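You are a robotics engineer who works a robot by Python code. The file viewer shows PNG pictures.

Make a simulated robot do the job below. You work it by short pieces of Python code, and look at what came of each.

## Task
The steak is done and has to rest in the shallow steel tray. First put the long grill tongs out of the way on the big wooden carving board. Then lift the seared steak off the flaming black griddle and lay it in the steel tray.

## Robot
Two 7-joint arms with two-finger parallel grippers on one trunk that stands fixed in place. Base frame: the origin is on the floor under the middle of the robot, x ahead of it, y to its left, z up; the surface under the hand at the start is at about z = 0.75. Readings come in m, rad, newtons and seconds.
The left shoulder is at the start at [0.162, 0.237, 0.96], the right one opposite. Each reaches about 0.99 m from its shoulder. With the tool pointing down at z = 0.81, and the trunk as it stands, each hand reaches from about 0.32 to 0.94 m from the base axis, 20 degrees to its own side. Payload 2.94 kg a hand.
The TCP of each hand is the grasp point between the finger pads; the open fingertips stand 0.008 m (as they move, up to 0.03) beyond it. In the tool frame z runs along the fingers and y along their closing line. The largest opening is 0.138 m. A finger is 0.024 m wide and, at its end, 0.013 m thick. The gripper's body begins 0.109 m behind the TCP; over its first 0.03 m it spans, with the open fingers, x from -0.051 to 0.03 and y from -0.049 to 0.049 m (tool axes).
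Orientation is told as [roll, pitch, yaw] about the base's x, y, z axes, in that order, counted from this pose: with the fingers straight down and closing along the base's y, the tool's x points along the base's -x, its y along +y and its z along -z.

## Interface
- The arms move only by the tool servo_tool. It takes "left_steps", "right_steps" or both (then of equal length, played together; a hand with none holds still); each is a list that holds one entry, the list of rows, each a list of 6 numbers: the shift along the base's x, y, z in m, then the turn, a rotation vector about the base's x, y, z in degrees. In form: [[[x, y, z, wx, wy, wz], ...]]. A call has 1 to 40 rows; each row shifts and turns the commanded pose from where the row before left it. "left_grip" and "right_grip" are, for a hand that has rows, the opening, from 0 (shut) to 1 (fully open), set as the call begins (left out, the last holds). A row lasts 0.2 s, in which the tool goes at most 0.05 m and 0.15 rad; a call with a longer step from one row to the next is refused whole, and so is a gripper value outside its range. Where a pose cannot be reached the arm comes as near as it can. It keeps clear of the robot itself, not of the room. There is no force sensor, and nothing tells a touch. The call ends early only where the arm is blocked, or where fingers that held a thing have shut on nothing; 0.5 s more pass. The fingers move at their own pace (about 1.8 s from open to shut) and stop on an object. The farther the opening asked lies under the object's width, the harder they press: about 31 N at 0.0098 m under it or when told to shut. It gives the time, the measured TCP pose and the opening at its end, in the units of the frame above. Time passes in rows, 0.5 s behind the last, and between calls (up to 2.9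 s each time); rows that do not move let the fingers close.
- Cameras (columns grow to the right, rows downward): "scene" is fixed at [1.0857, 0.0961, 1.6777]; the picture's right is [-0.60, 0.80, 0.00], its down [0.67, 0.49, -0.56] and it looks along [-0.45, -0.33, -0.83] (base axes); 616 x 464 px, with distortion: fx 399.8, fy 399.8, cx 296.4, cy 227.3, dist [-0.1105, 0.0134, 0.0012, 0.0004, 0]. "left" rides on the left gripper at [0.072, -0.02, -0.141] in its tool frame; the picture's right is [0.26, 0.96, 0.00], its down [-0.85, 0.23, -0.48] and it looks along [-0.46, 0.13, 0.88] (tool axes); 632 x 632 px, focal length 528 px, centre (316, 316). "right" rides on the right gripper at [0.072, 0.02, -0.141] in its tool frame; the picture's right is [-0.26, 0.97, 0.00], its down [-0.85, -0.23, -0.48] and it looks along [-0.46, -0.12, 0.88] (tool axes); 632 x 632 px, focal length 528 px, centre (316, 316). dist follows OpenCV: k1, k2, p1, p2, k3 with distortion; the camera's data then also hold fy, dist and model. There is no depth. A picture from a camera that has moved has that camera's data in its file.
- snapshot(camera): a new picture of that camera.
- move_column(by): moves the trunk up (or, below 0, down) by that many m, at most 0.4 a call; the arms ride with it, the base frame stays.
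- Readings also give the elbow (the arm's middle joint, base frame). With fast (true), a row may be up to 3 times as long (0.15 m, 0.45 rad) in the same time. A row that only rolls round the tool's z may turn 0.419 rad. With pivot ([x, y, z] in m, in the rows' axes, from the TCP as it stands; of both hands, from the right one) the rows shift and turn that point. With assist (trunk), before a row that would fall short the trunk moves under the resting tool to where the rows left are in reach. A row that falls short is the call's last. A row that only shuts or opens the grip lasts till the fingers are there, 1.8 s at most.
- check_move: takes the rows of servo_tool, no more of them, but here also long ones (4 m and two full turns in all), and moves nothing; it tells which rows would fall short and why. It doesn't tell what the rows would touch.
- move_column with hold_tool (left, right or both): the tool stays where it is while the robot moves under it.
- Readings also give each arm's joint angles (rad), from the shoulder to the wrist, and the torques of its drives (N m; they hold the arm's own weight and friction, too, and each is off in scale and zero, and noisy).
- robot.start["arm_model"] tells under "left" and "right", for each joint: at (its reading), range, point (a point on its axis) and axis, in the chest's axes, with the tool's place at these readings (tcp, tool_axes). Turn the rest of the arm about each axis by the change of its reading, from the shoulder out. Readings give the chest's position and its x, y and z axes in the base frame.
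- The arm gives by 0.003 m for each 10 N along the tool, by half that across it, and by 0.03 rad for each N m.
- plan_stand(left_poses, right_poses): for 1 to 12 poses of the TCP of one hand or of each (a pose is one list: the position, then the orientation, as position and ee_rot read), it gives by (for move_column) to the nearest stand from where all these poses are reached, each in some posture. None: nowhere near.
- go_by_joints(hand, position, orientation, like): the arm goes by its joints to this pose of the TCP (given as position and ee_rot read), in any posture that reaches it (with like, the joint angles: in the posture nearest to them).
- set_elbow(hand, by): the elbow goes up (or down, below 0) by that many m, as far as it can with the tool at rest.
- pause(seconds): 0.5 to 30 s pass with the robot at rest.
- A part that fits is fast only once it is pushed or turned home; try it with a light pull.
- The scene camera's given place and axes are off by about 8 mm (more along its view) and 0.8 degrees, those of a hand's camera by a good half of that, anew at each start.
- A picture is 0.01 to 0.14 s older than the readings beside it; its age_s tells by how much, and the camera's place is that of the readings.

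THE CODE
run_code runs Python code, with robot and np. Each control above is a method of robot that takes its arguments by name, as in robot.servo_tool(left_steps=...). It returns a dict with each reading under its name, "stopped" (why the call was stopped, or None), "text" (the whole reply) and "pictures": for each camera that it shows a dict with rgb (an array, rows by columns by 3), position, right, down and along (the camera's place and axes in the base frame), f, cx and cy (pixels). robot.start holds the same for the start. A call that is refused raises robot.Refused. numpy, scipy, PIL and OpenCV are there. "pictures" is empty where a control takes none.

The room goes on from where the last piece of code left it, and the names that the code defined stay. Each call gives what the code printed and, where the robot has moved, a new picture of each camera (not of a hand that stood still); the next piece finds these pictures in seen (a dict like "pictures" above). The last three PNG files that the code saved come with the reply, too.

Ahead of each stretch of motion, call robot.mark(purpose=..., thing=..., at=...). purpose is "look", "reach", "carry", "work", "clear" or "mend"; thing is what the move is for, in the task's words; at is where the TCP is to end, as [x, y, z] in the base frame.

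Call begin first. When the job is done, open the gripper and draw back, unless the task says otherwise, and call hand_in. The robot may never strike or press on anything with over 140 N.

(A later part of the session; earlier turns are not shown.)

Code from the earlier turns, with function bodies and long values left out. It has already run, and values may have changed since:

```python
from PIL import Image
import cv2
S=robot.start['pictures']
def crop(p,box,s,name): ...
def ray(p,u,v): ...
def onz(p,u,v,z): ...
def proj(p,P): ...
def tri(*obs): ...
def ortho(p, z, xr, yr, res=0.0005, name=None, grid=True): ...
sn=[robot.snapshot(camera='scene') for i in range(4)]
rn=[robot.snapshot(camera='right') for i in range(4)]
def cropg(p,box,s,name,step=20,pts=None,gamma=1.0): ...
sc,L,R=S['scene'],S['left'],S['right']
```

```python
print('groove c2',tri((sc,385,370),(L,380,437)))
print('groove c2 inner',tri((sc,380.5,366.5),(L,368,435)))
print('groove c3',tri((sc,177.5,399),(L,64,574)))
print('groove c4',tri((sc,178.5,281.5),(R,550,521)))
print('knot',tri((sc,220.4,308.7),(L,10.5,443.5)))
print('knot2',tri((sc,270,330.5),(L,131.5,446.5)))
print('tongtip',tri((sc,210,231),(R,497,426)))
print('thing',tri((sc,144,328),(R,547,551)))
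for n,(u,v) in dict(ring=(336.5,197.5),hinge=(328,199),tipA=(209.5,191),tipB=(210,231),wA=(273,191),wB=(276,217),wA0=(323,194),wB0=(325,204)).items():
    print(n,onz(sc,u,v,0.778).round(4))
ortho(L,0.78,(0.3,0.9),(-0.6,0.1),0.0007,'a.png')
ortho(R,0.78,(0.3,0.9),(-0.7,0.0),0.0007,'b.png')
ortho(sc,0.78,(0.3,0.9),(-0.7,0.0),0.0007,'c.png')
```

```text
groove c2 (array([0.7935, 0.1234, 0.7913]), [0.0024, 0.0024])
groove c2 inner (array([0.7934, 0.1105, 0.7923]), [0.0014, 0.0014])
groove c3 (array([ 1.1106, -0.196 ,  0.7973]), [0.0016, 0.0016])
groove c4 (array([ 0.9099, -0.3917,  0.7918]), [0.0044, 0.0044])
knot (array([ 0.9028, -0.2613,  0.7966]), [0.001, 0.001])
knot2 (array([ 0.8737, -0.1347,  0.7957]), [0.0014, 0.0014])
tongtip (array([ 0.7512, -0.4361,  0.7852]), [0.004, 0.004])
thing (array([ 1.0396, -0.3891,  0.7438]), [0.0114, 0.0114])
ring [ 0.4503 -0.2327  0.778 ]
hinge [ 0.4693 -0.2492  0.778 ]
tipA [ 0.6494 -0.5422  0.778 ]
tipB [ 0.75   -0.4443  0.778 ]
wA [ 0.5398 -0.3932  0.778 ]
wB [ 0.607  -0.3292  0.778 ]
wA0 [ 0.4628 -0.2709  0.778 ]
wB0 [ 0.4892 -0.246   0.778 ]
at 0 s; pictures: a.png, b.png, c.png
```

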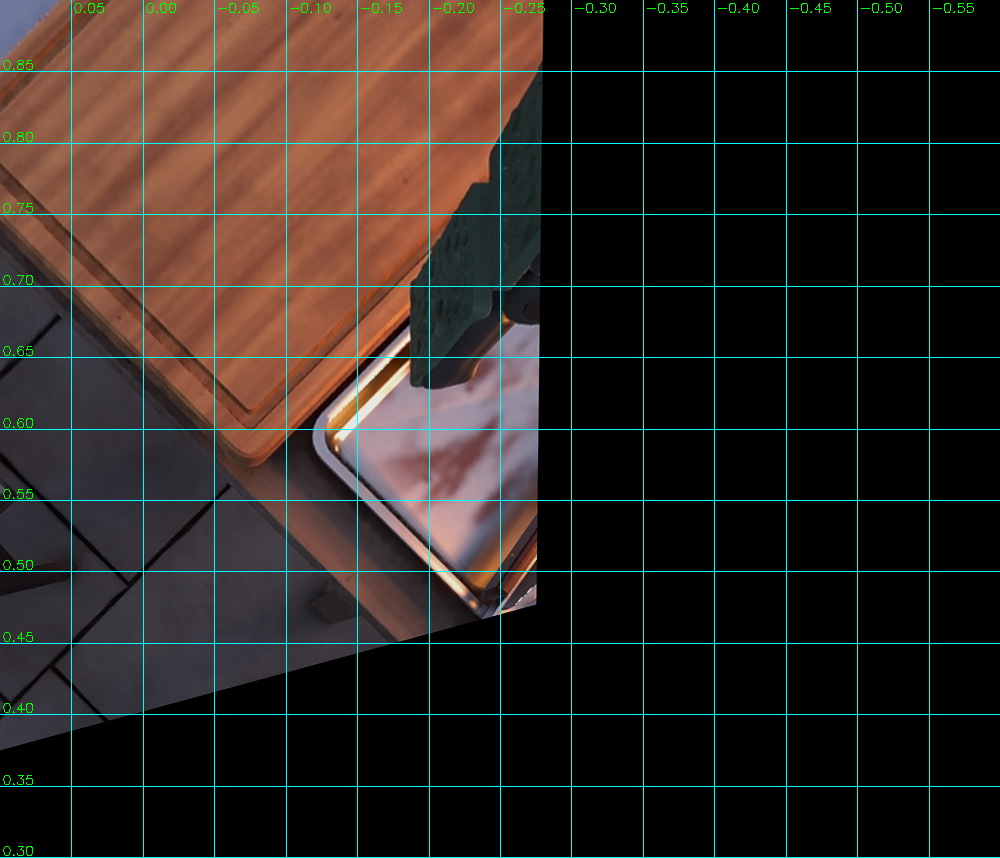

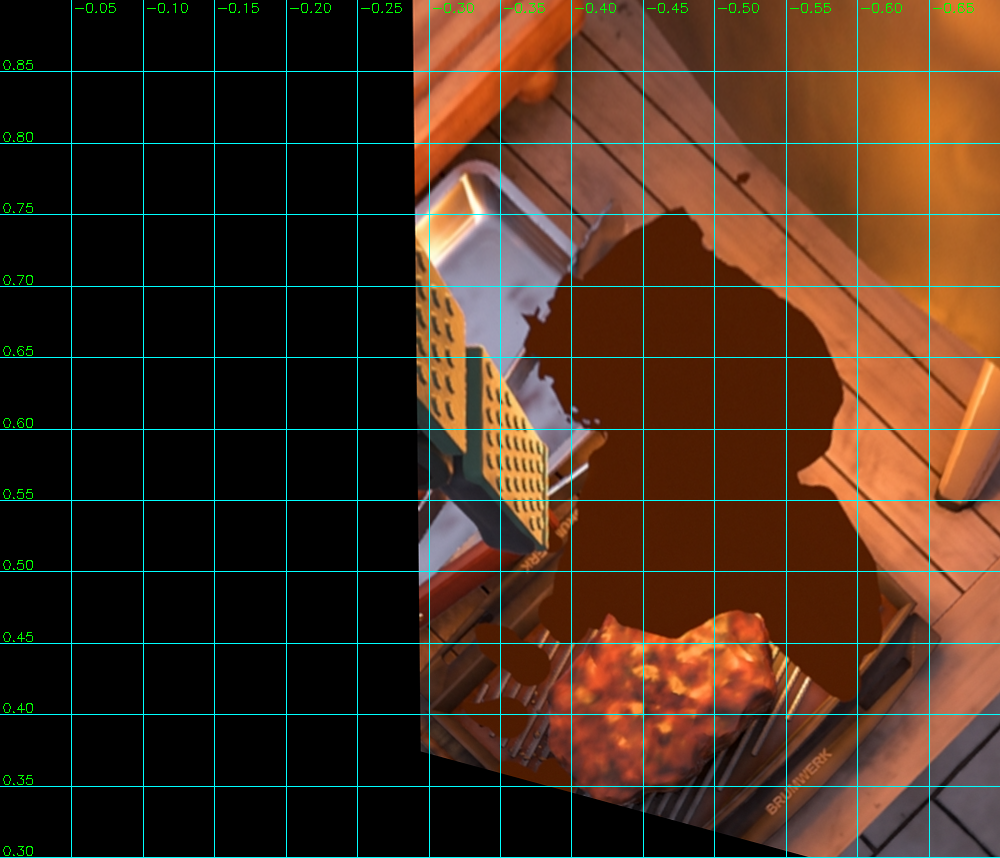

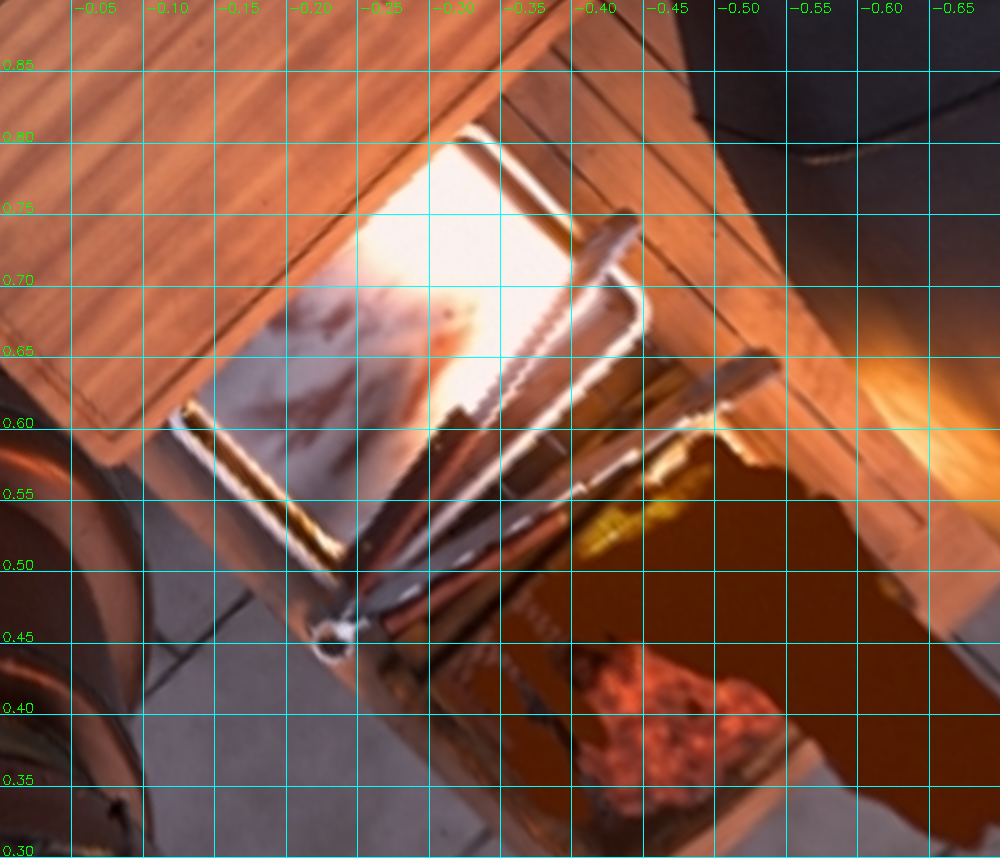

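```python
from scipy.spatial.transform import Rotation as Rot
from scipy.interpolate import CubicSpline
cur={'left':dict(p=np.array(robot.start['left_position']),yaw=0.0),'right':dict(p=np.array(robot.start['right_position']),yaw=0.0)}
def ease(n,a=0.3):
    t=np.linspace(0,1,2001); v=np.minimum(1,np.minimum(t,1-t)/a); v=np.sin(v*np.pi/2)
    s=np.concatenate([[0],np.cumsum((v[1:]+v[:-1])/2)]); s/=s[-1]
    return np.interp(np.linspace(0,1,n+1),t,s)
def bez(ctrl,m=400):
    from math import comb
    ctrl=np.array(ctrl,float); k=len(ctrl)-1; t=np.linspace(0,1,m)[:,None]
    return sum(comb(k,i)*t**i*(1-t)**(k-i)*ctrl[i] for i in range(k+1))
def mkrows(path,vmax=0.04,wmax=6.5,nmin=3):
    # path: dense samples of [x,y,z,yaw deg]
    path=np.array(path,float); d=np.diff(path,axis=0)
    c=np.maximum(np.linalg.norm(d[:,:3],axis=1)/vmax,np.abs(d[:,3])/wmax)+1e-12
    s=np.concatenate([[0],np.cumsum(c)]); n=max(nmin,int(np.ceil(s[-1]*1.29)))
    q=ease(n)*s[-1]; P=np.stack([np.interp(q,s,path[:,i]) for i in range(4)],-1); D=np.diff(P,axis=0)
    return [[float(a),float(b),float(c),0.,0.,float(w)] for a,b,c,w in D]
def here(h): return np.r_[cur[h]['p'],cur[h]['yaw']]
def run(h,rows,grip=None):
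    kw={h+'_steps':[rows]}
    if grip is not None: kw[h+'_grip']=grip
    r=robot.servo_tool(**kw); t=np.sum(rows,0)
    cur[h]['p']=cur[h]['p']+t[:3]; cur[h]['yaw']+=t[5]
    print('stopped',r['stopped'],'t',r['time_s'],'cmd',here(h).round(4)); 
    for k in ('position','ee_rot','finger_gap','joint angles','joint torques','elbow'): print(' ',k,r[h+'_'+k])
    return r
pre=[0.541,-0.325,0.885,-46.5]
rows=mkrows(bez([here('left'),[0.53,-0.2,1.03,-25],[0.541,-0.325,0.97,-46.5],pre]))
print(len(rows))
print(robot.check_move(left_steps=[rows+[[0,0,-0.09,0,0,0],[0,0,0.1,0,0,0],[0.27,0.24,0,0,0,0],[0,0,-0.07,0,0,0]]])['text'])
```

```text
13
left hand would fall short: row 16, 17 (row 16: the arm is stretched; short by 0.034 m and 0.0 rad; another posture of the arm reaches the last pose; with assist the robot looks for a place from which the rows are in reach)
at 0 s; pictures: scene
```

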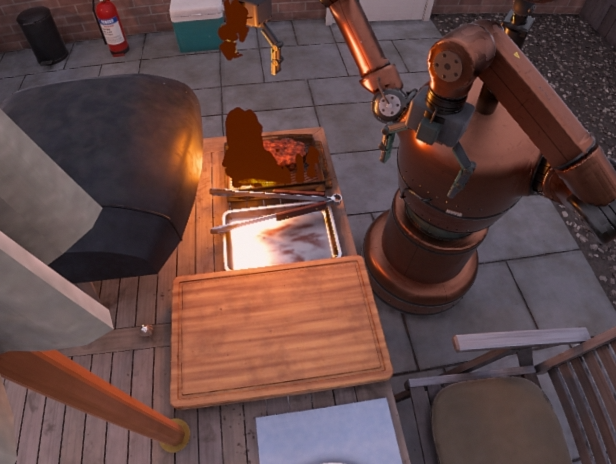

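```python
rows=mkrows(bez([here('right'),[0.45,-0.40,1.08,-20],[0.541,-0.325,1.0,-46.5],pre]))
print(len(rows))
r=robot.check_move(right_steps=[rows+[[0,0,-0.09,0,0,0],[0,0,0.1,0,0,0],[0.27,0.22,0,0,0,0],[0,0,-0.07,0,0,0],[0,0,0.1,0,0,0],[-0.38,-0.36,0,0,0,0],[0,0,-0.14,0,0,0],[0,0,0.1,0,0,0],[0.21,0.18,0,0,0,0],[0,0,-0.11,0,0,0]]]);print(r['text'])
```

```text
12
right hand would fall short: row 15, 16, 17, 18 (row 15: joint 2 at its end (1 is at the shoulder); short by 0.19 m and 0.0 rad; another posture of the arm reaches the last pose; with assist the robot looks for a place from which the rows are in reach)
at 0 s; pictures: scene
```

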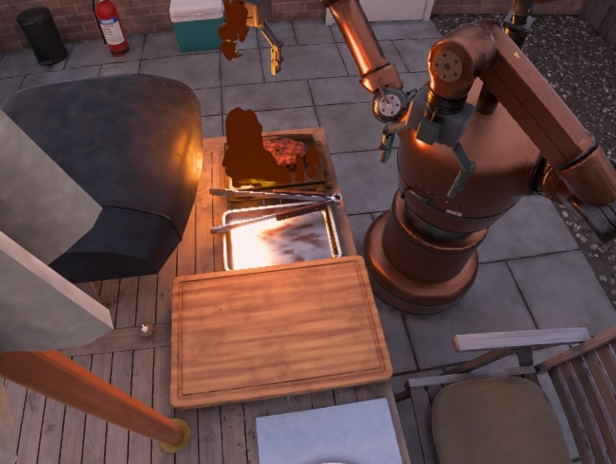

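```python
U=np.array([1,-1,0])/2**.5; N=np.array([1,1,0])/2**.5
def un(u,n,z=0): return u*U+n*N+np.array([0,0,z])
rowsL=mkrows(bez([here('left'),[0.53,-0.2,1.03,-25],[0.541,-0.325,0.97,-46.5],pre]))
g=np.array([0.541,-0.325,0.797,-46.5])
for (u,n,zt) in [(0.64,0.47,0.87),(0.63,0.47,0.87),(0.62,0.47,0.87),(0.63,0.45,0.87),(0.61,0.45,0.87)]:
    P=un(u,n)
    rr=rowsL+[[0,0,-0.088,0,0,0],[0,0,zt-0.797,0,0,0]]+[[(P[0]-g[0])/8,(P[1]-g[1])/8,0,0,0,0]]*8+[[0,0,0.825-zt,0,0,0],[0,0,0.08,0,0,0]]
    print(u,n,P.round(3),robot.check_move(left_steps=[rr])['text'])
AM=robot.start['arm_model']
def fk(h,q,st=robot.start):
    m=AM[h]; Rr=np.eye(3); t=np.zeros(3); pts=[]
    for i in range(7):
        a=np.array(m['axis'][i]);p=np.array(m['point'][i]); pts.append(Rr@p+t)
        Ri=Rot.from_rotvec(a/np.linalg.norm(a)*(q[i]-m['at'][i])).as_matrix()
        t=t+Rr@(p-Ri@p); Rr=Rr@Ri
    pts.append(Rr@np.array(m['tcp'])+t)
    C=np.array(st['chest axes']).T; c=np.array(st['chest position'])
    return np.array(pts)@C.T+c, C@Rr@np.array(m['tool_axes']).T
for h in ('left','right'): print(fk(h,AM[h]['at'])[0].round(3))
```

```text
0.64 0.47 [ 0.785 -0.12   0.   ] left hand would fall short: row 23, 25 (row 23: the arm is stretched; short by 0.006 m and 0.0 rad; no clear posture reaches the last pose from here; it does with the tool turned by [-0.192, -0.175, 0.0] rad about the base axes; with assist the robot looks for a place from which the rows are in reach)
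0.63 0.47 [ 0.778 -0.113  0.   ] every row is in reach
0.62 0.47 [ 0.771 -0.106  0.   ] every row is in reach
0.63 0.45 [ 0.764 -0.127  0.   ] every row is in reach
0.61 0.45 [ 0.75  -0.113  0.   ] every row is in reach
[[ 0.136  0.175  0.93 ]
 [ 0.162  0.238  0.96 ]
 [ 0.251  0.262  1.023]
 [ 0.458  0.29   1.185]
 [ 0.471  0.196  1.25 ]
 [ 0.509 -0.024  1.35 ]
 [ 0.509 -0.024  1.295]
 [ 0.509 -0.023  1.093]]
[[ 0.136 -0.174  0.93 ]
 [ 0.157 -0.245  0.933]
 [ 0.128 -0.327  1.005]
 [ 0.088 -0.513  1.187]
 [ 0.182 -0.517  1.253]
 [ 0.405 -0.542  1.348]
 [ 0.405 -0.542  1.293]
 [ 0.405 -0.542  1.091]]
at 0 s; pictures: scene
```

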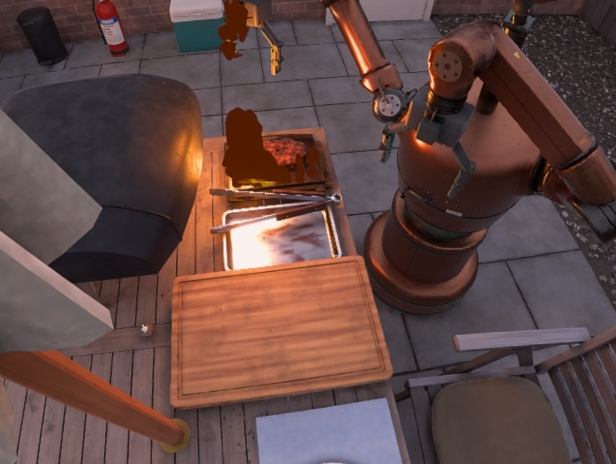

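```python
rr=mkrows(bez([here('right'),[0.42,-0.48,1.0,-35],[0.43,-0.47,0.9,-45]]))+[[0,0,-0.12,0,0,0],[0,0,0.08,0,0,0]]+[[0.21/8,0.19/8,0,0,0,0]]*8+[[0,0,-0.09,0,0,0],[0,0,0.15,0,0,0]]
print(robot.check_move(right_steps=[rr])['text'])
robot.mark(purpose='reach',thing='long grill tongs',at=[0.541,-0.325,0.797])
r=run('left',rowsL,grip=0.75)
L1=r['pictures'].get('left'); print(r['pictures'].keys())
```

```text
every row is in reach
stopped None t 3.5 cmd [  0.541  -0.325   0.885 -46.5  ]
  position [0.5415, -0.3262, 0.8862]
  ee_rot [0.002, 0.002, -0.809]
  finger_gap 0.1038
  joint angles [2.426, -0.044, -1.208, 0.929, 1.913, -1.703, 0.726]
  joint torques [30.31, 19.62, 8.75, -1.7, -1.37, 0.0, 0.16]
  elbow [0.4333, 0.0114, 1.0876]
dict_keys([])
at 4 s; pictures: scene, left
```

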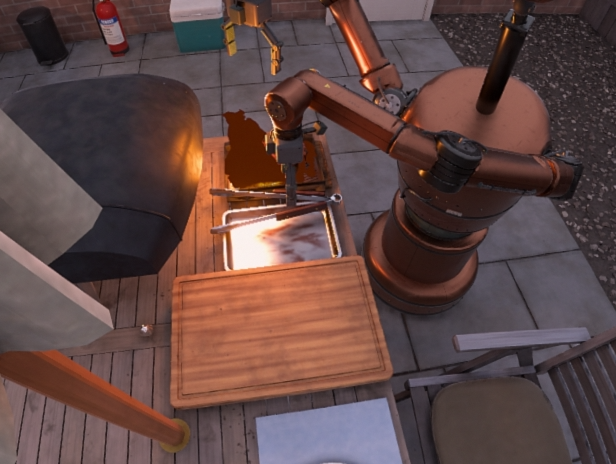

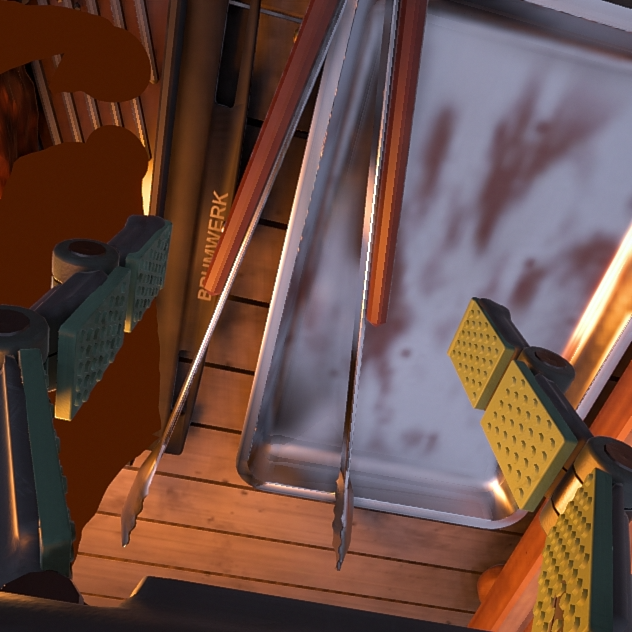

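```python
L1=seen['left']; sc1=seen['scene']
def toun(P): P=np.array(P); return np.array([P@U,P@N,P[2]]).round(4)
def orthoun(p,z,ur,nr,res=0.0005,name=None,gamma=0.8,step=0.05):
    us=np.arange(ur[1],ur[0],-res); ns=np.arange(nr[1],nr[0],-res)
    A,B=np.meshgrid(us,ns,indexing='ij')
    P=A.ravel()[:,None]*U+B.ravel()[:,None]*N+[0,0,z]
    uv=proj(p,P).reshape(A.shape+(2,)).astype(np.float32)
    im=cv2.remap((255*(p['rgb']/255.)**gamma).astype(np.uint8),uv[...,0],uv[...,1],cv2.INTER_CUBIC)
    ov=im.copy()
    for x in np.arange(np.ceil(ur[0]/step)*step,ur[1],step):
        r=int(round((ur[1]-x)/res)); cv2.line(ov,(0,r),(im.shape[1],r),(0,255,255),1); cv2.putText(im,'%.2f'%x,(2,r-2),0,0.45,(0,255,0),1)
    for y in np.arange(np.ceil(nr[0]/step)*step,nr[1],step):
        c=int(round((nr[1]-y)/res)); cv2.line(ov,(c,0),(c,im.shape[0]),(0,255,255),1); cv2.putText(im,'%.2f'%y,(c+2,12),0,0.45,(0,255,0),1)
    im=cv2.addWeighted(im,0.7,ov,0.3,0)
    if name: Image.fromarray(im).save(name)
    return im
cropg(L1,(170,0,460,340),3.6,'a.png',gamma=0.7)
cropg(L1,(100,400,560,632),2.6,'b.png',gamma=0.7)
orthoun(L1,0.783,(0.5,0.9),(0.0,0.38),0.0004,'c.png')
print(toun(g[:3]))
```

```text
[0.6124 0.1527 0.797 ]
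at 4 s; pictures: a.png, b.png, c.png
```

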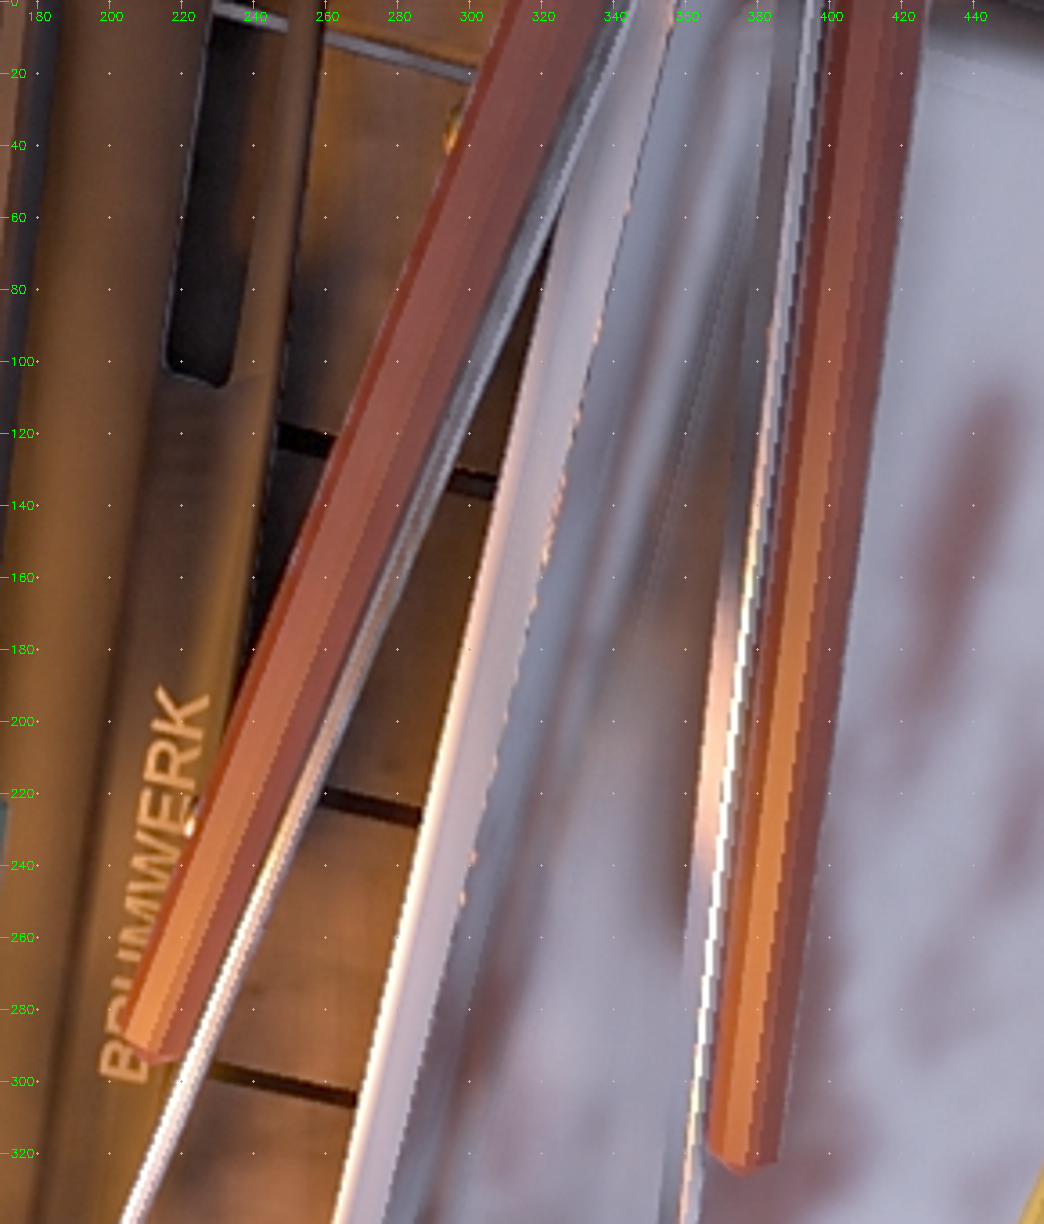

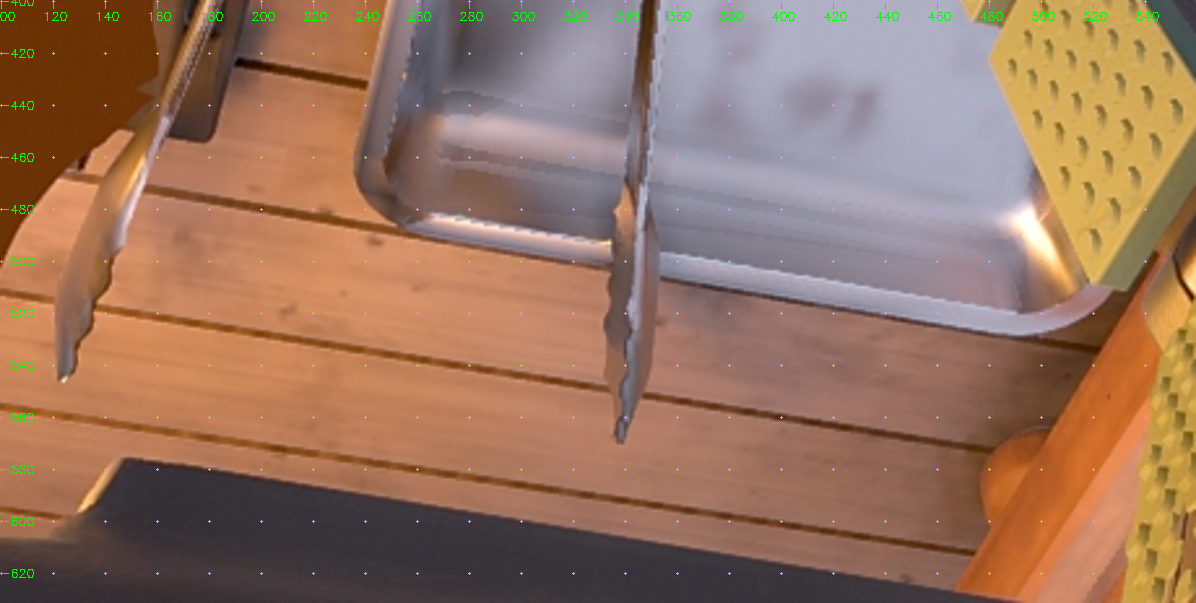

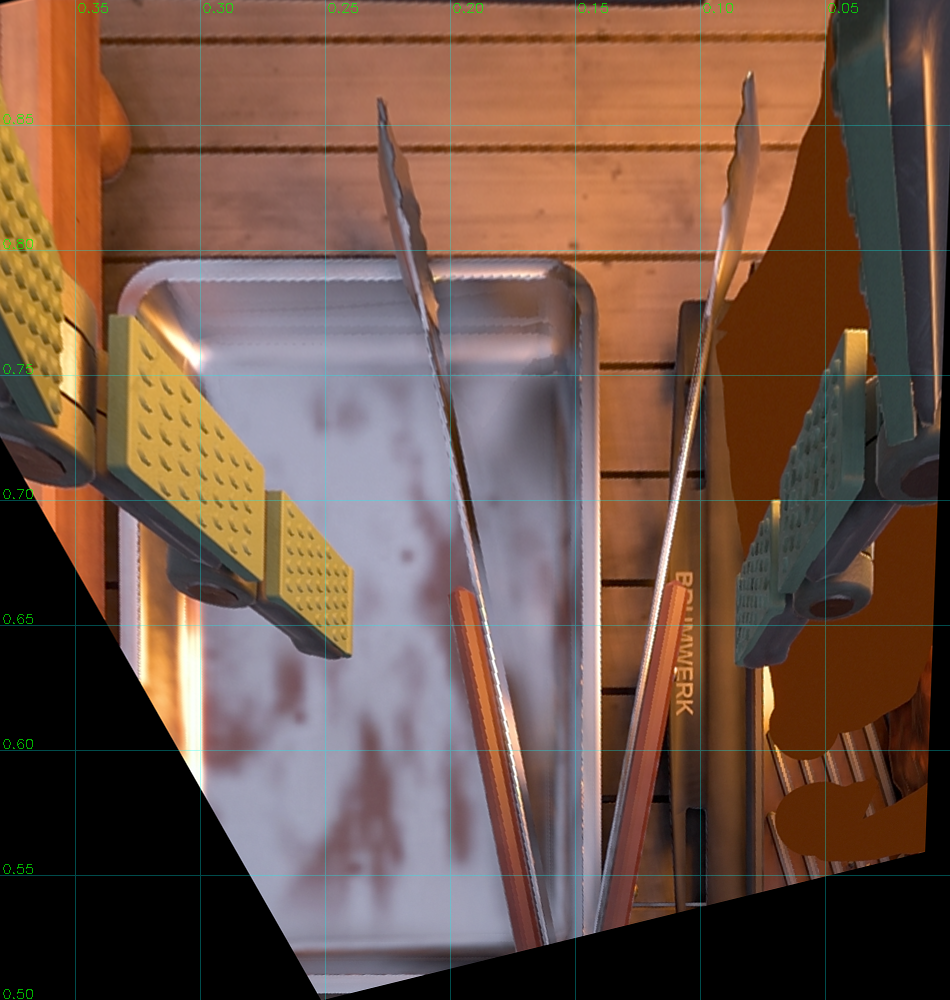

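```python
def T(n,*o):
    X,e=tri(*o); print(n,'xyz',X,'un',toun(X),e); return X
T('woodB',(L1,376,322),(sc,276,213.5))
T('woodA',(L1,211,291),(sc,273,189.3))
T('tipB',(L1,338,568),(R,501,429))
T('tipB sc',(L1,338,568),(sc,210,229.3))
T('tipA sc',(L1,124,545),(sc,209.5,188.8))
T('K',(L1,222,193),(R,543,191))
T('rivetA',(L1,295,37),(R,630,129))
T('traycorner',(L1,512,523),(R,592,431))
T('traycorner far right',(L1,241,478),(sc,223.5,212))
T('stain',(L1,478,249),(L,34,178))
T('stain2',(L1,450,106),(L,56,95))
T('slot',(L1,224,105),(R,570,147))
T('table knot',(L1,375,517),(R,530,432))
# fingertip: intersect with pad plane
p0=np.array(r['left_position']); yaw=r['left_ee_rot'][2]; ax=np.array([np.cos(yaw),np.sin(yaw),0]); ay=np.array([-np.sin(yaw),np.cos(yaw),0])
for (u,v,s) in [(473,299,1),(448,350,1),(171,222,-1),(165,278,-1)]:
    o,d=ray(L1,u,v); t=(s*0.052-(o-p0)@ay)/(d@ay); X=o+t*d-p0; print(round(X@ax,4),round(X[2],4))
```

```text
woodB xyz [ 0.6042 -0.3298  0.7901] un [0.6604 0.194  0.7901] [0.0009, 0.0009]
woodA xyz [ 0.5449 -0.3883  0.7944] un [0.6599 0.1107 0.7944] [0.0001, 0.0001]
tipB xyz [ 0.74   -0.4323  0.8032] un [0.8289 0.2176 0.8032] [0.0026, 0.0026]
tipB sc xyz [ 0.7527 -0.4375  0.7958] un [0.8416 0.2229 0.7958] [0.0001, 0.0001]
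tipA sc xyz [ 0.6547 -0.5323  0.8034] un [0.8393 0.0865 0.8034] [0.0022, 0.0022]
K xyz [ 0.5098 -0.3625  0.7667] un [0.6168 0.1042 0.7667] [0.0031, 0.0031]
rivetA xyz [ 0.4715 -0.2947  0.778 ] un [0.5418 0.125  0.778 ] [0.0028, 0.0028]
traycorner xyz [ 0.7986 -0.327   0.7724] un [0.7959 0.3335 0.7724] [0.0024, 0.0024]
traycorner far right xyz [ 0.6753 -0.4659  0.7658] un [0.807  0.1481 0.7658] [0.0005, 0.0005]
stain xyz [ 0.6197 -0.2652  0.741 ] un [0.6257 0.2507 0.741 ] [0.0011, 0.0011]
stain2 xyz [ 0.5403 -0.2473  0.7436] un [0.5569 0.2072 0.7436] [0.0009, 0.0009]
slot xyz [ 0.4774 -0.3377  0.7656] un [0.5764 0.0988 0.7656] [0.0031, 0.0031]
table knot xyz [ 0.7524 -0.402   0.7833] un [0.8163 0.2478 0.7833] [0.0111, 0.0111]
-0.0093 -0.0218
0.0126 -0.0229
-0.007 -0.0284
0.0157 -0.0324
at 4 s; pictures: none, as the robot has not moved
```

```python
G=np.r_[un(0.613,0.1515,0.802),-45.2]
robot.mark(purpose='reach',thing='long grill tongs',at=G[:3].round(4).tolist())
r=run('left',mkrows(bez([here('left'),G]),vmax=0.022))
L2=robot.snapshot(camera='left')['pictures']['left']
Image.fromarray(L2['rgb']).save('a.png')
r=run('left',[[0]*6],grip=0.0)
```

```text
stopped None t 5.0 cmd [  0.5406  -0.3263   0.802  -45.2   ]
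  position [0.5388, -0.3267, 0.8012]
  ee_rot [0.002, 0.002, -0.792]
  finger_gap 0.1038
  joint angles [2.309, -0.04, -1.297, 1.077, 1.859, -1.58, 0.817]
  joint torques [30.45, 17.51, 8.58, -1.17, -1.64, 0.09, 0.17]
  elbow [0.4569, 0.0201, 1.0485]
stopped None t 7.8 cmd [  0.5406  -0.3263   0.802  -45.2   ]
  position [0.5392, -0.3271, 0.8019]
  ee_rot [0.001, -0.003, -0.789]
  finger_gap 0.0294
  joint angles [2.307, -0.031, -1.293, 1.091, 1.854, -1.574, 0.829]
  joint torques [29.03, 16.99, 8.23, -1.54, -1.94, -0.08, 0.14]
  elbow [0.4566, 0.0257, 1.0493]
at 8 s; pictures: scene, left, a.png
```

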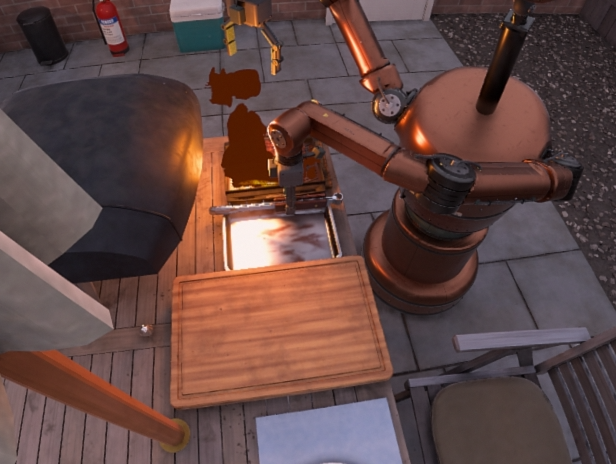

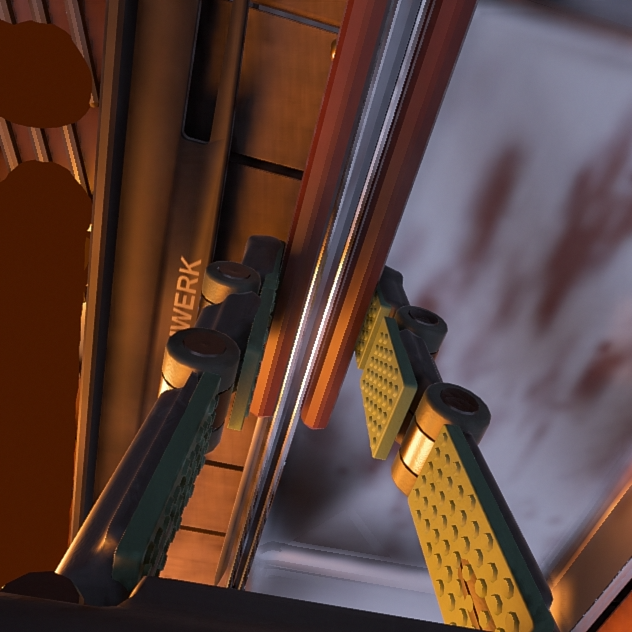

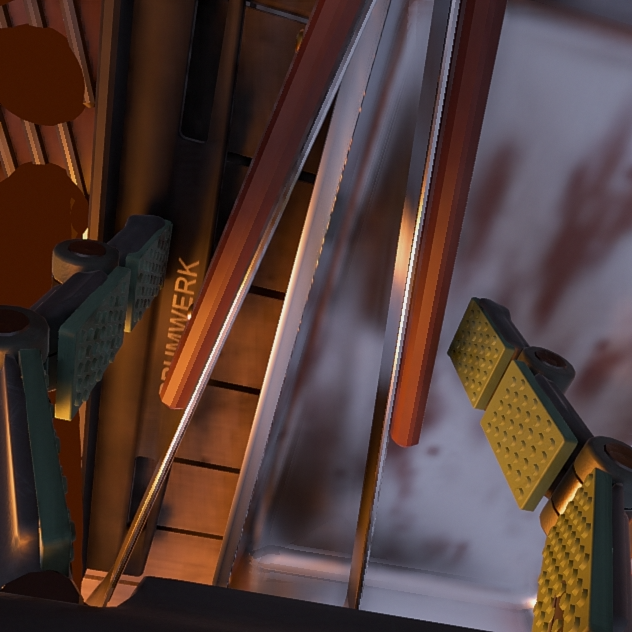

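```python
L3=seen['left']
Pp=np.r_[un(0.627,0.465,0.848),-42]
h0=here('left')
path=bez([h0,h0+[0,0,0.09,0],np.r_[un(0.613,0.16,0.89),-45],np.r_[un(0.62,0.43,0.885),-42],Pp+[0,0,0.025,0],Pp])
rows=mkrows(path,vmax=0.032)
c=robot.check_move(left_steps=[rows+[[0,0,-0.022,0,0,0],[0,0,0.05,0,0,0]]])['text'];print(len(rows),c)
if 'every row' in c:
    robot.mark(purpose='carry',thing='long grill tongs',at=[round(Pp[0],3),round(Pp[1],3),0.83])
    r=run('left',rows)
```

```text
16 every row is in reach
stopped None t 11.6 cmd [  0.7722  -0.1146   0.848  -42.    ]
  position [0.7722, -0.1151, 0.8491]
  ee_rot [0.002, 0.004, -0.733]
  finger_gap 0.0294
  joint angles [2.203, 0.244, -1.314, 0.768, 1.785, -1.721, 0.279]
  joint torques [42.49, 15.05, 8.07, -0.64, -1.82, 0.07, 0.24]
  elbow [0.5086, 0.1246, 1.0482]
at 12 s; pictures: scene, left
```

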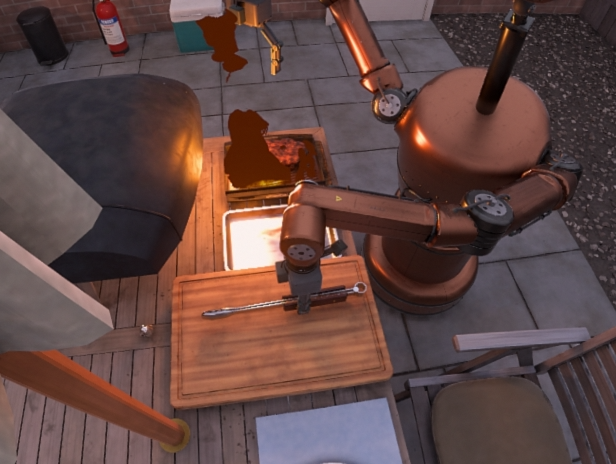

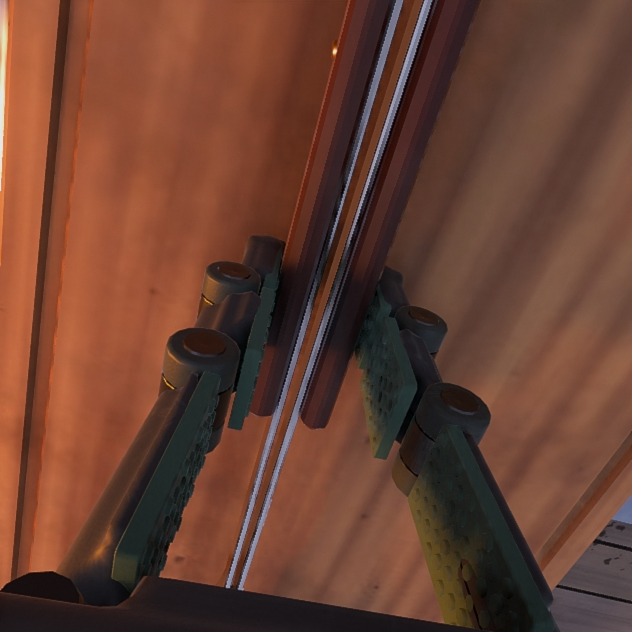

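```python
L4=seen['left']; sc4=seen['scene']
X=onz(L4,152.5,291,0.794); print(X,proj(L,X),proj(sc,X))
cropg(L,(40,300,200,460),5,'a.png',pts=proj(L,X))
T('knot',(L4,152.5,291),(sc,284,285))
T('woodB',(L1,376,322),(L2,405,443))
T('woodA',(L1,211,291),(L2,171,403))
T('slot',(L1,231,107),(L2,203,142))
T('K',(L1,227,193),(L2,199,261))
T('stain',(L1,406,353),(L2,463,451))
for z in (0.785,0.79,0.795,0.80):
    print(z,'groove n L4',toun(onz(L4,56,100,z)),toun(onz(L4,32,400,z)),'L',toun(onz(L,180,251,z)),toun(onz(L,140,276,z)), 'far L4',toun(onz(L4,600,474,z)),'L',toun(onz(L,300,462,z)))
```

```text
[ 0.75611634 -0.18521812  0.794     ] [[ 90.85364017 346.65231518]] [[284.33883712 281.92931582]]
knot xyz [ 0.7589 -0.1863  0.7857] un [0.6684 0.4049 0.7857] [0.003, 0.003]
woodB xyz [ 0.5947 -0.3257  0.8071] un [0.6508 0.1902 0.8071] [0.0002, 0.0002]
woodA xyz [ 0.541  -0.3824  0.808 ] un [0.6529 0.1121 0.808 ] [0.0002, 0.0002]
slot xyz [ 0.4827 -0.3354  0.7733] un [0.5785 0.1042 0.7733] [0.0003, 0.0003]
K xyz [ 0.5125 -0.3575  0.7798] un [0.6152 0.1096 0.7798] [0.0005, 0.0005]
stain xyz [ 0.6314 -0.3192  0.7843] un [0.6722 0.2208 0.7843] [0.0058, 0.0058]
0.785 groove n L4 [0.6049 0.3554 0.785 ] [0.7473 0.3567 0.785 ] L [0.5335 0.3683 0.785 ] [0.5807 0.3698 0.785 ] far L4 [0.7038 0.6463 0.785 ] L [0.5693 0.6428 0.785 ]
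0.79 groove n L4 [0.6037 0.3574 0.79  ] [0.7427 0.3586 0.79  ] L [0.5313 0.3673 0.79  ] [0.578  0.3688 0.79  ] far L4 [0.7002 0.6413 0.79  ] L [0.5667 0.6387 0.79  ]
0.795 groove n L4 [0.6025 0.3594 0.795 ] [0.738  0.3606 0.795 ] L [0.5292 0.3663 0.795 ] [0.5754 0.3677 0.795 ] far L4 [0.6966 0.6362 0.795 ] L [0.5642 0.6347 0.795 ]
0.8 groove n L4 [0.6013 0.3614 0.8   ] [0.7334 0.3626 0.8   ] L [0.527  0.3653 0.8   ] [0.5727 0.3667 0.8   ] far L4 [0.693  0.6312 0.8   ] L [0.5616 0.6306 0.8   ]
at 12 s; pictures: a.png
```

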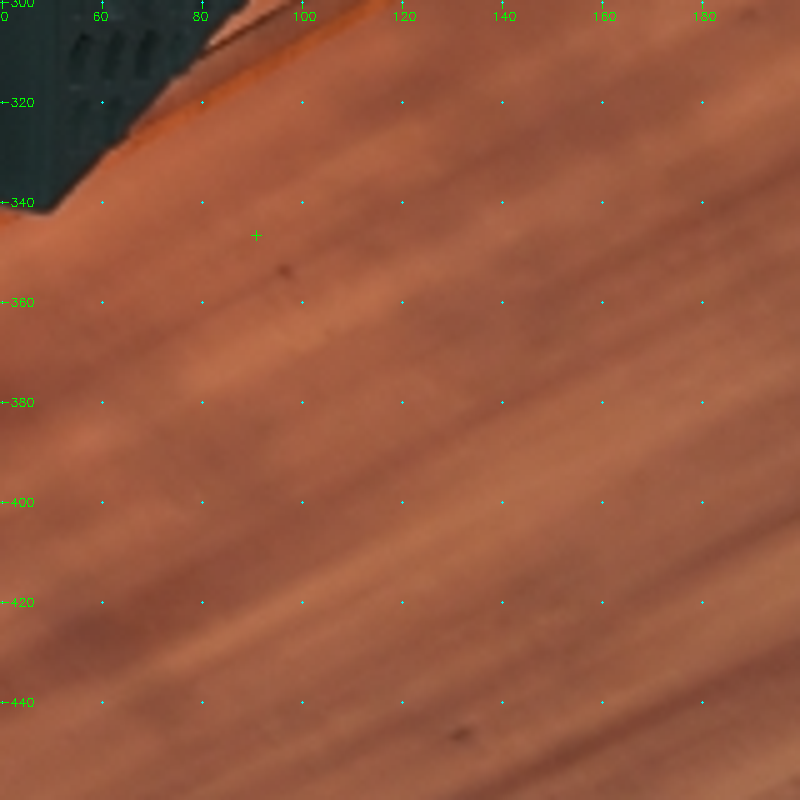

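```python
from scipy.optimize import least_squares
pics={'sc':(sc,'scene'),'L':(L,'left'),'L1':(L1,'left'),'L2':(L2,'left'),'L4':(L4,'left'),'R':(R,'right')}
obs={
'rivetB':[('sc',316.3,208.4),('L',23,56)],
'b_c1':[('sc',357.5,260),('L',234,221)],
'b_c2':[('sc',385,370),('L',380,437)],
'b_c2i':[('sc',380.5,366.5),('L',368,435)],
'b_c3':[('sc',177.5,399),('L',64,574)],
'b_c4':[('sc',178.5,281.5),('R',550,521)],
'b_k1':[('sc',220.4,308.7),('L',10.5,443.5)],
'b_k2':[('sc',270,330.5),('L',131.7,446.6)],
'b_k3':[('sc',284,285),('L',96.4,353.7),('L4',152.5,291)],
'woodB':[('L1',376,322),('sc',276,213.5),('L2',405,443)],
'woodA':[('L1',211,291),('sc',273,189.3),('L2',171,403)],
'K':[('L1',227,193),('R',545,194),('L2',199,261)],
'rivetA':[('L1',295,37),('R',630,129),('L2',298,42)],
'stain':[('L1',478,249),('L',34,178),('sc',292,240)],
'stain2':[('L1',450,106),('L',56,95)],
'tipB':[('L1',338,568),('R',501,429),('sc',210,229.3)],
'grid_c':[('sc',324,181),('R',624,44)],
}
def corr(p,d):
    B=np.stack([p['right'],p['down'],p['along']],1); B2=B@Rot.from_rotvec(d[3:]).as_matrix()
    q=dict(p); q['position']=p['position']+B@d[:3]; q['right'],q['down'],q['along']=B2.T; return q
def BA(pics,obs,extra=None,verbose=True):
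    names=list(obs); pn=list(pics); cams=['scene','left','right']
    X0=np.array([tri(*[(pics[k][0],u,v) for k,u,v in obs[n]])[0] for n in names])
    sig=np.array([[.006,.006,.012,.01,.01,.01],[.004]*3+[.006]*3,[.004]*3+[.006]*3])
    def unpack(x):
        D=x[:18].reshape(3,6)*sig; E=x[18:18+6*len(pn)].reshape(-1,6)*np.array([.0006]*3+[.0015]*3)
        return D,{k:corr(pics[k][0],D[cams.index(pics[k][1])]+(E[i] if pics[k][1]!='scene' else 0)) for i,k in enumerate(pn)},dict(zip(names,x[18+6*len(pn):].reshape(-1,3)))
    def f(x):
        D,P,X=unpack(x); res=[x[:18+6*len(pn)]]
        for n in names:
            for k,u,v in obs[n]: res.append((proj(P[k],X[n])[0]-[u,v])/(0.7 if pics[k][1]=='scene' else 1.5))
        zs=np.array([X[n][2] for n in names if n.startswith('b_')]); res.append((zs-zs.mean())/0.001)
        zs=np.array([X[n][2] for n in names if n.startswith('t_')]); 
        if len(zs): res.append((zs-zs.mean())/0.001)
        if extra: res.append(extra(D,P,X))
        return np.concatenate(res)
    s=least_squares(f,np.r_[np.zeros(18+6*len(pn)),X0.ravel()],loss='soft_l1',f_scale=2,x_scale='jac')
    D,P,X=unpack(s.x)
    if verbose:
        print(D.round(4),s.cost)
        for n in names: print(n,toun(X[n]),[ (proj(P[k],X[n])[0]-[u,v]).round(1).tolist() for k,u,v in obs[n]])
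    return D,P,X
D,PP,XX=BA(pics,obs)
```

```text
[[ 0.0026 -0.0034  0.0106  0.0064  0.0051 -0.006 ]
 [-0.0002 -0.0028 -0.0011  0.0027  0.      0.0039]
 [ 0.0011  0.0011  0.0002 -0.002   0.0014  0.0009]] 6.854387154183808
rivetB [0.5387 0.176  0.7844] [[-0.1, -0.1], [0.2, 0.0]]
b_c1 [0.4674 0.3618 0.8015] [[-0.2, -0.1], [0.3, 0.0]]
b_c2 [0.4681 0.6367 0.8013] [[0.3, -0.2], [-0.5, 0.6]]
b_c2i [0.4769 0.6277 0.8015] [[-0.1, -0.1], [0.4, 0.2]]
b_c3 [0.9114 0.6356 0.8016] [[-0.1, -0.0], [0.2, -0.2]]
b_c4 [0.9107 0.3601 0.8014] [[-0.1, -0.1], [0.3, 0.2]]
b_k1 [0.812  0.4453 0.8017] [[-0.0, 0.2], [-0.1, -0.5]]
b_k2 [0.7033 0.5133 0.8017] [[0.1, 0.3], [-0.4, -0.5]]
b_k3 [0.6574 0.4042 0.8016] [[0.1, -0.1], [-0.5, -0.7], [0.4, 0.1]]
woodB [0.6509 0.1908 0.8015] [[0.3, 1.0], [0.4, -0.1], [-0.2, -0.5]]
woodA [0.6503 0.1108 0.8059] [[-0.5, -0.1], [0.3, 0.3], [0.2, 0.2]]
K [0.6155 0.1076 0.7697] [[-0.0, 1.8], [0.4, -0.6], [-0.1, -0.9]]
rivetA [0.5407 0.1255 0.7819] [[0.3, -0.7], [-0.1, 0.4], [-0.2, 0.3]]
stain [0.619  0.2465 0.7483] [[0.6, -0.6], [-0.2, -0.3], [-1.0, -0.1]]
stain2 [0.5526 0.2045 0.7488] [[-0.2, -0.4], [-0.2, 0.7]]
tipB [0.8293 0.2187 0.8023] [[0.0, 0.2], [-0.3, -0.0], [0.2, 0.1]]
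grid_c [0.4973 0.0767 0.7795] [[0.2, -0.0], [-0.1, 0.1]]
at 12 s; pictures: none, as the robot has not moved
```

```python
h0=here('left'); P1=h0.copy(); P1[2]=0.8325
r=run('left',mkrows(bez([h0,P1]),vmax=0.008))
robot.mark(purpose='clear',thing='long grill tongs',at=P1[:3].round(3).tolist())
r=run('left',[[0]*6],grip=0.78)
```

```text
stopped None t 12.6 cmd [  0.7722  -0.1146   0.8325 -42.    ]
  position [0.7704, -0.1137, 0.8351]
  ee_rot [0.001, 0.005, -0.732]
  finger_gap 0.0294
  joint angles [2.176, 0.258, -1.318, 0.808, 1.777, -1.703, 0.3]
  joint torques [41.57, 13.32, 8.86, -0.45, -1.66, -0.01, 0.13]
  elbow [0.5143, 0.1308, 1.0406]
stopped None t 14.2 cmd [  0.7722  -0.1146   0.8325 -42.    ]
  position [0.7712, -0.1139, 0.834]
  ee_rot [-0.002, 0.003, -0.733]
  finger_gap 0.108
  joint angles [2.175, 0.258, -1.314, 0.81, 1.775, -1.703, 0.3]
  joint torques [41.09, 12.51, 7.54, -0.5, -1.56, 0.01, 0.16]
  elbow [0.5132, 0.1279, 1.04]
at 14 s; pictures: scene, left
```

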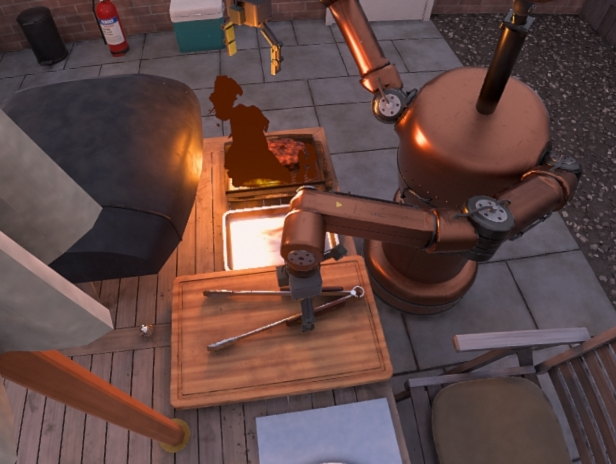

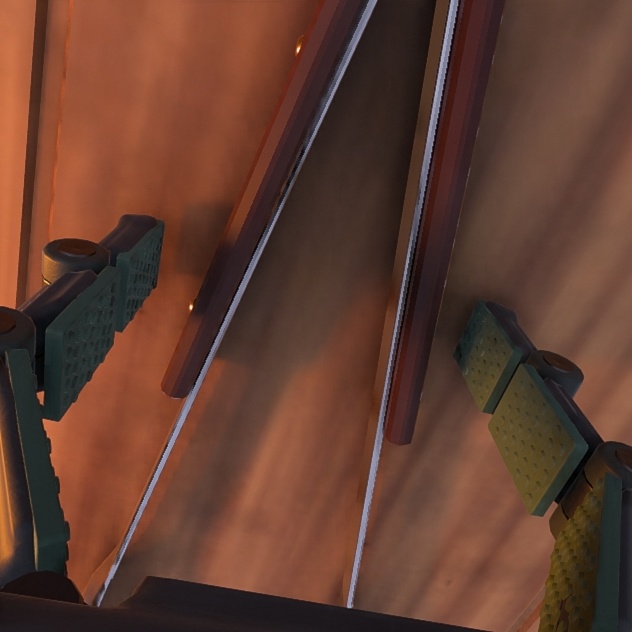

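```python
sc5=seen['scene']
R1=robot.snapshot(camera='right')['pictures']['right']
Image.fromarray(R1['rgb']).resize((1100,1100),Image.BICUBIC).save('a.png')
a=orthoun(corr(R1,D[2]),0.795,(0.45,0.82),(-0.18,0.14),0.0005)
b=orthoun(corr(sc5,D[0]),0.795,(0.45,0.82),(-0.18,0.14),0.0005)
Image.fromarray(np.hstack([a,b])).save('b.png')
a=orthoun(corr(R,D[2]),0.795,(0.45,0.82),(-0.18,0.14),0.0005)
b=orthoun(corr(L1,D[1]),0.78,(0.45,0.82),(-0.18,0.14),0.0005)
Image.fromarray(np.hstack([a,b])).save('c.png')
```

```text
at 14 s; pictures: a.png, b.png, c.png
```

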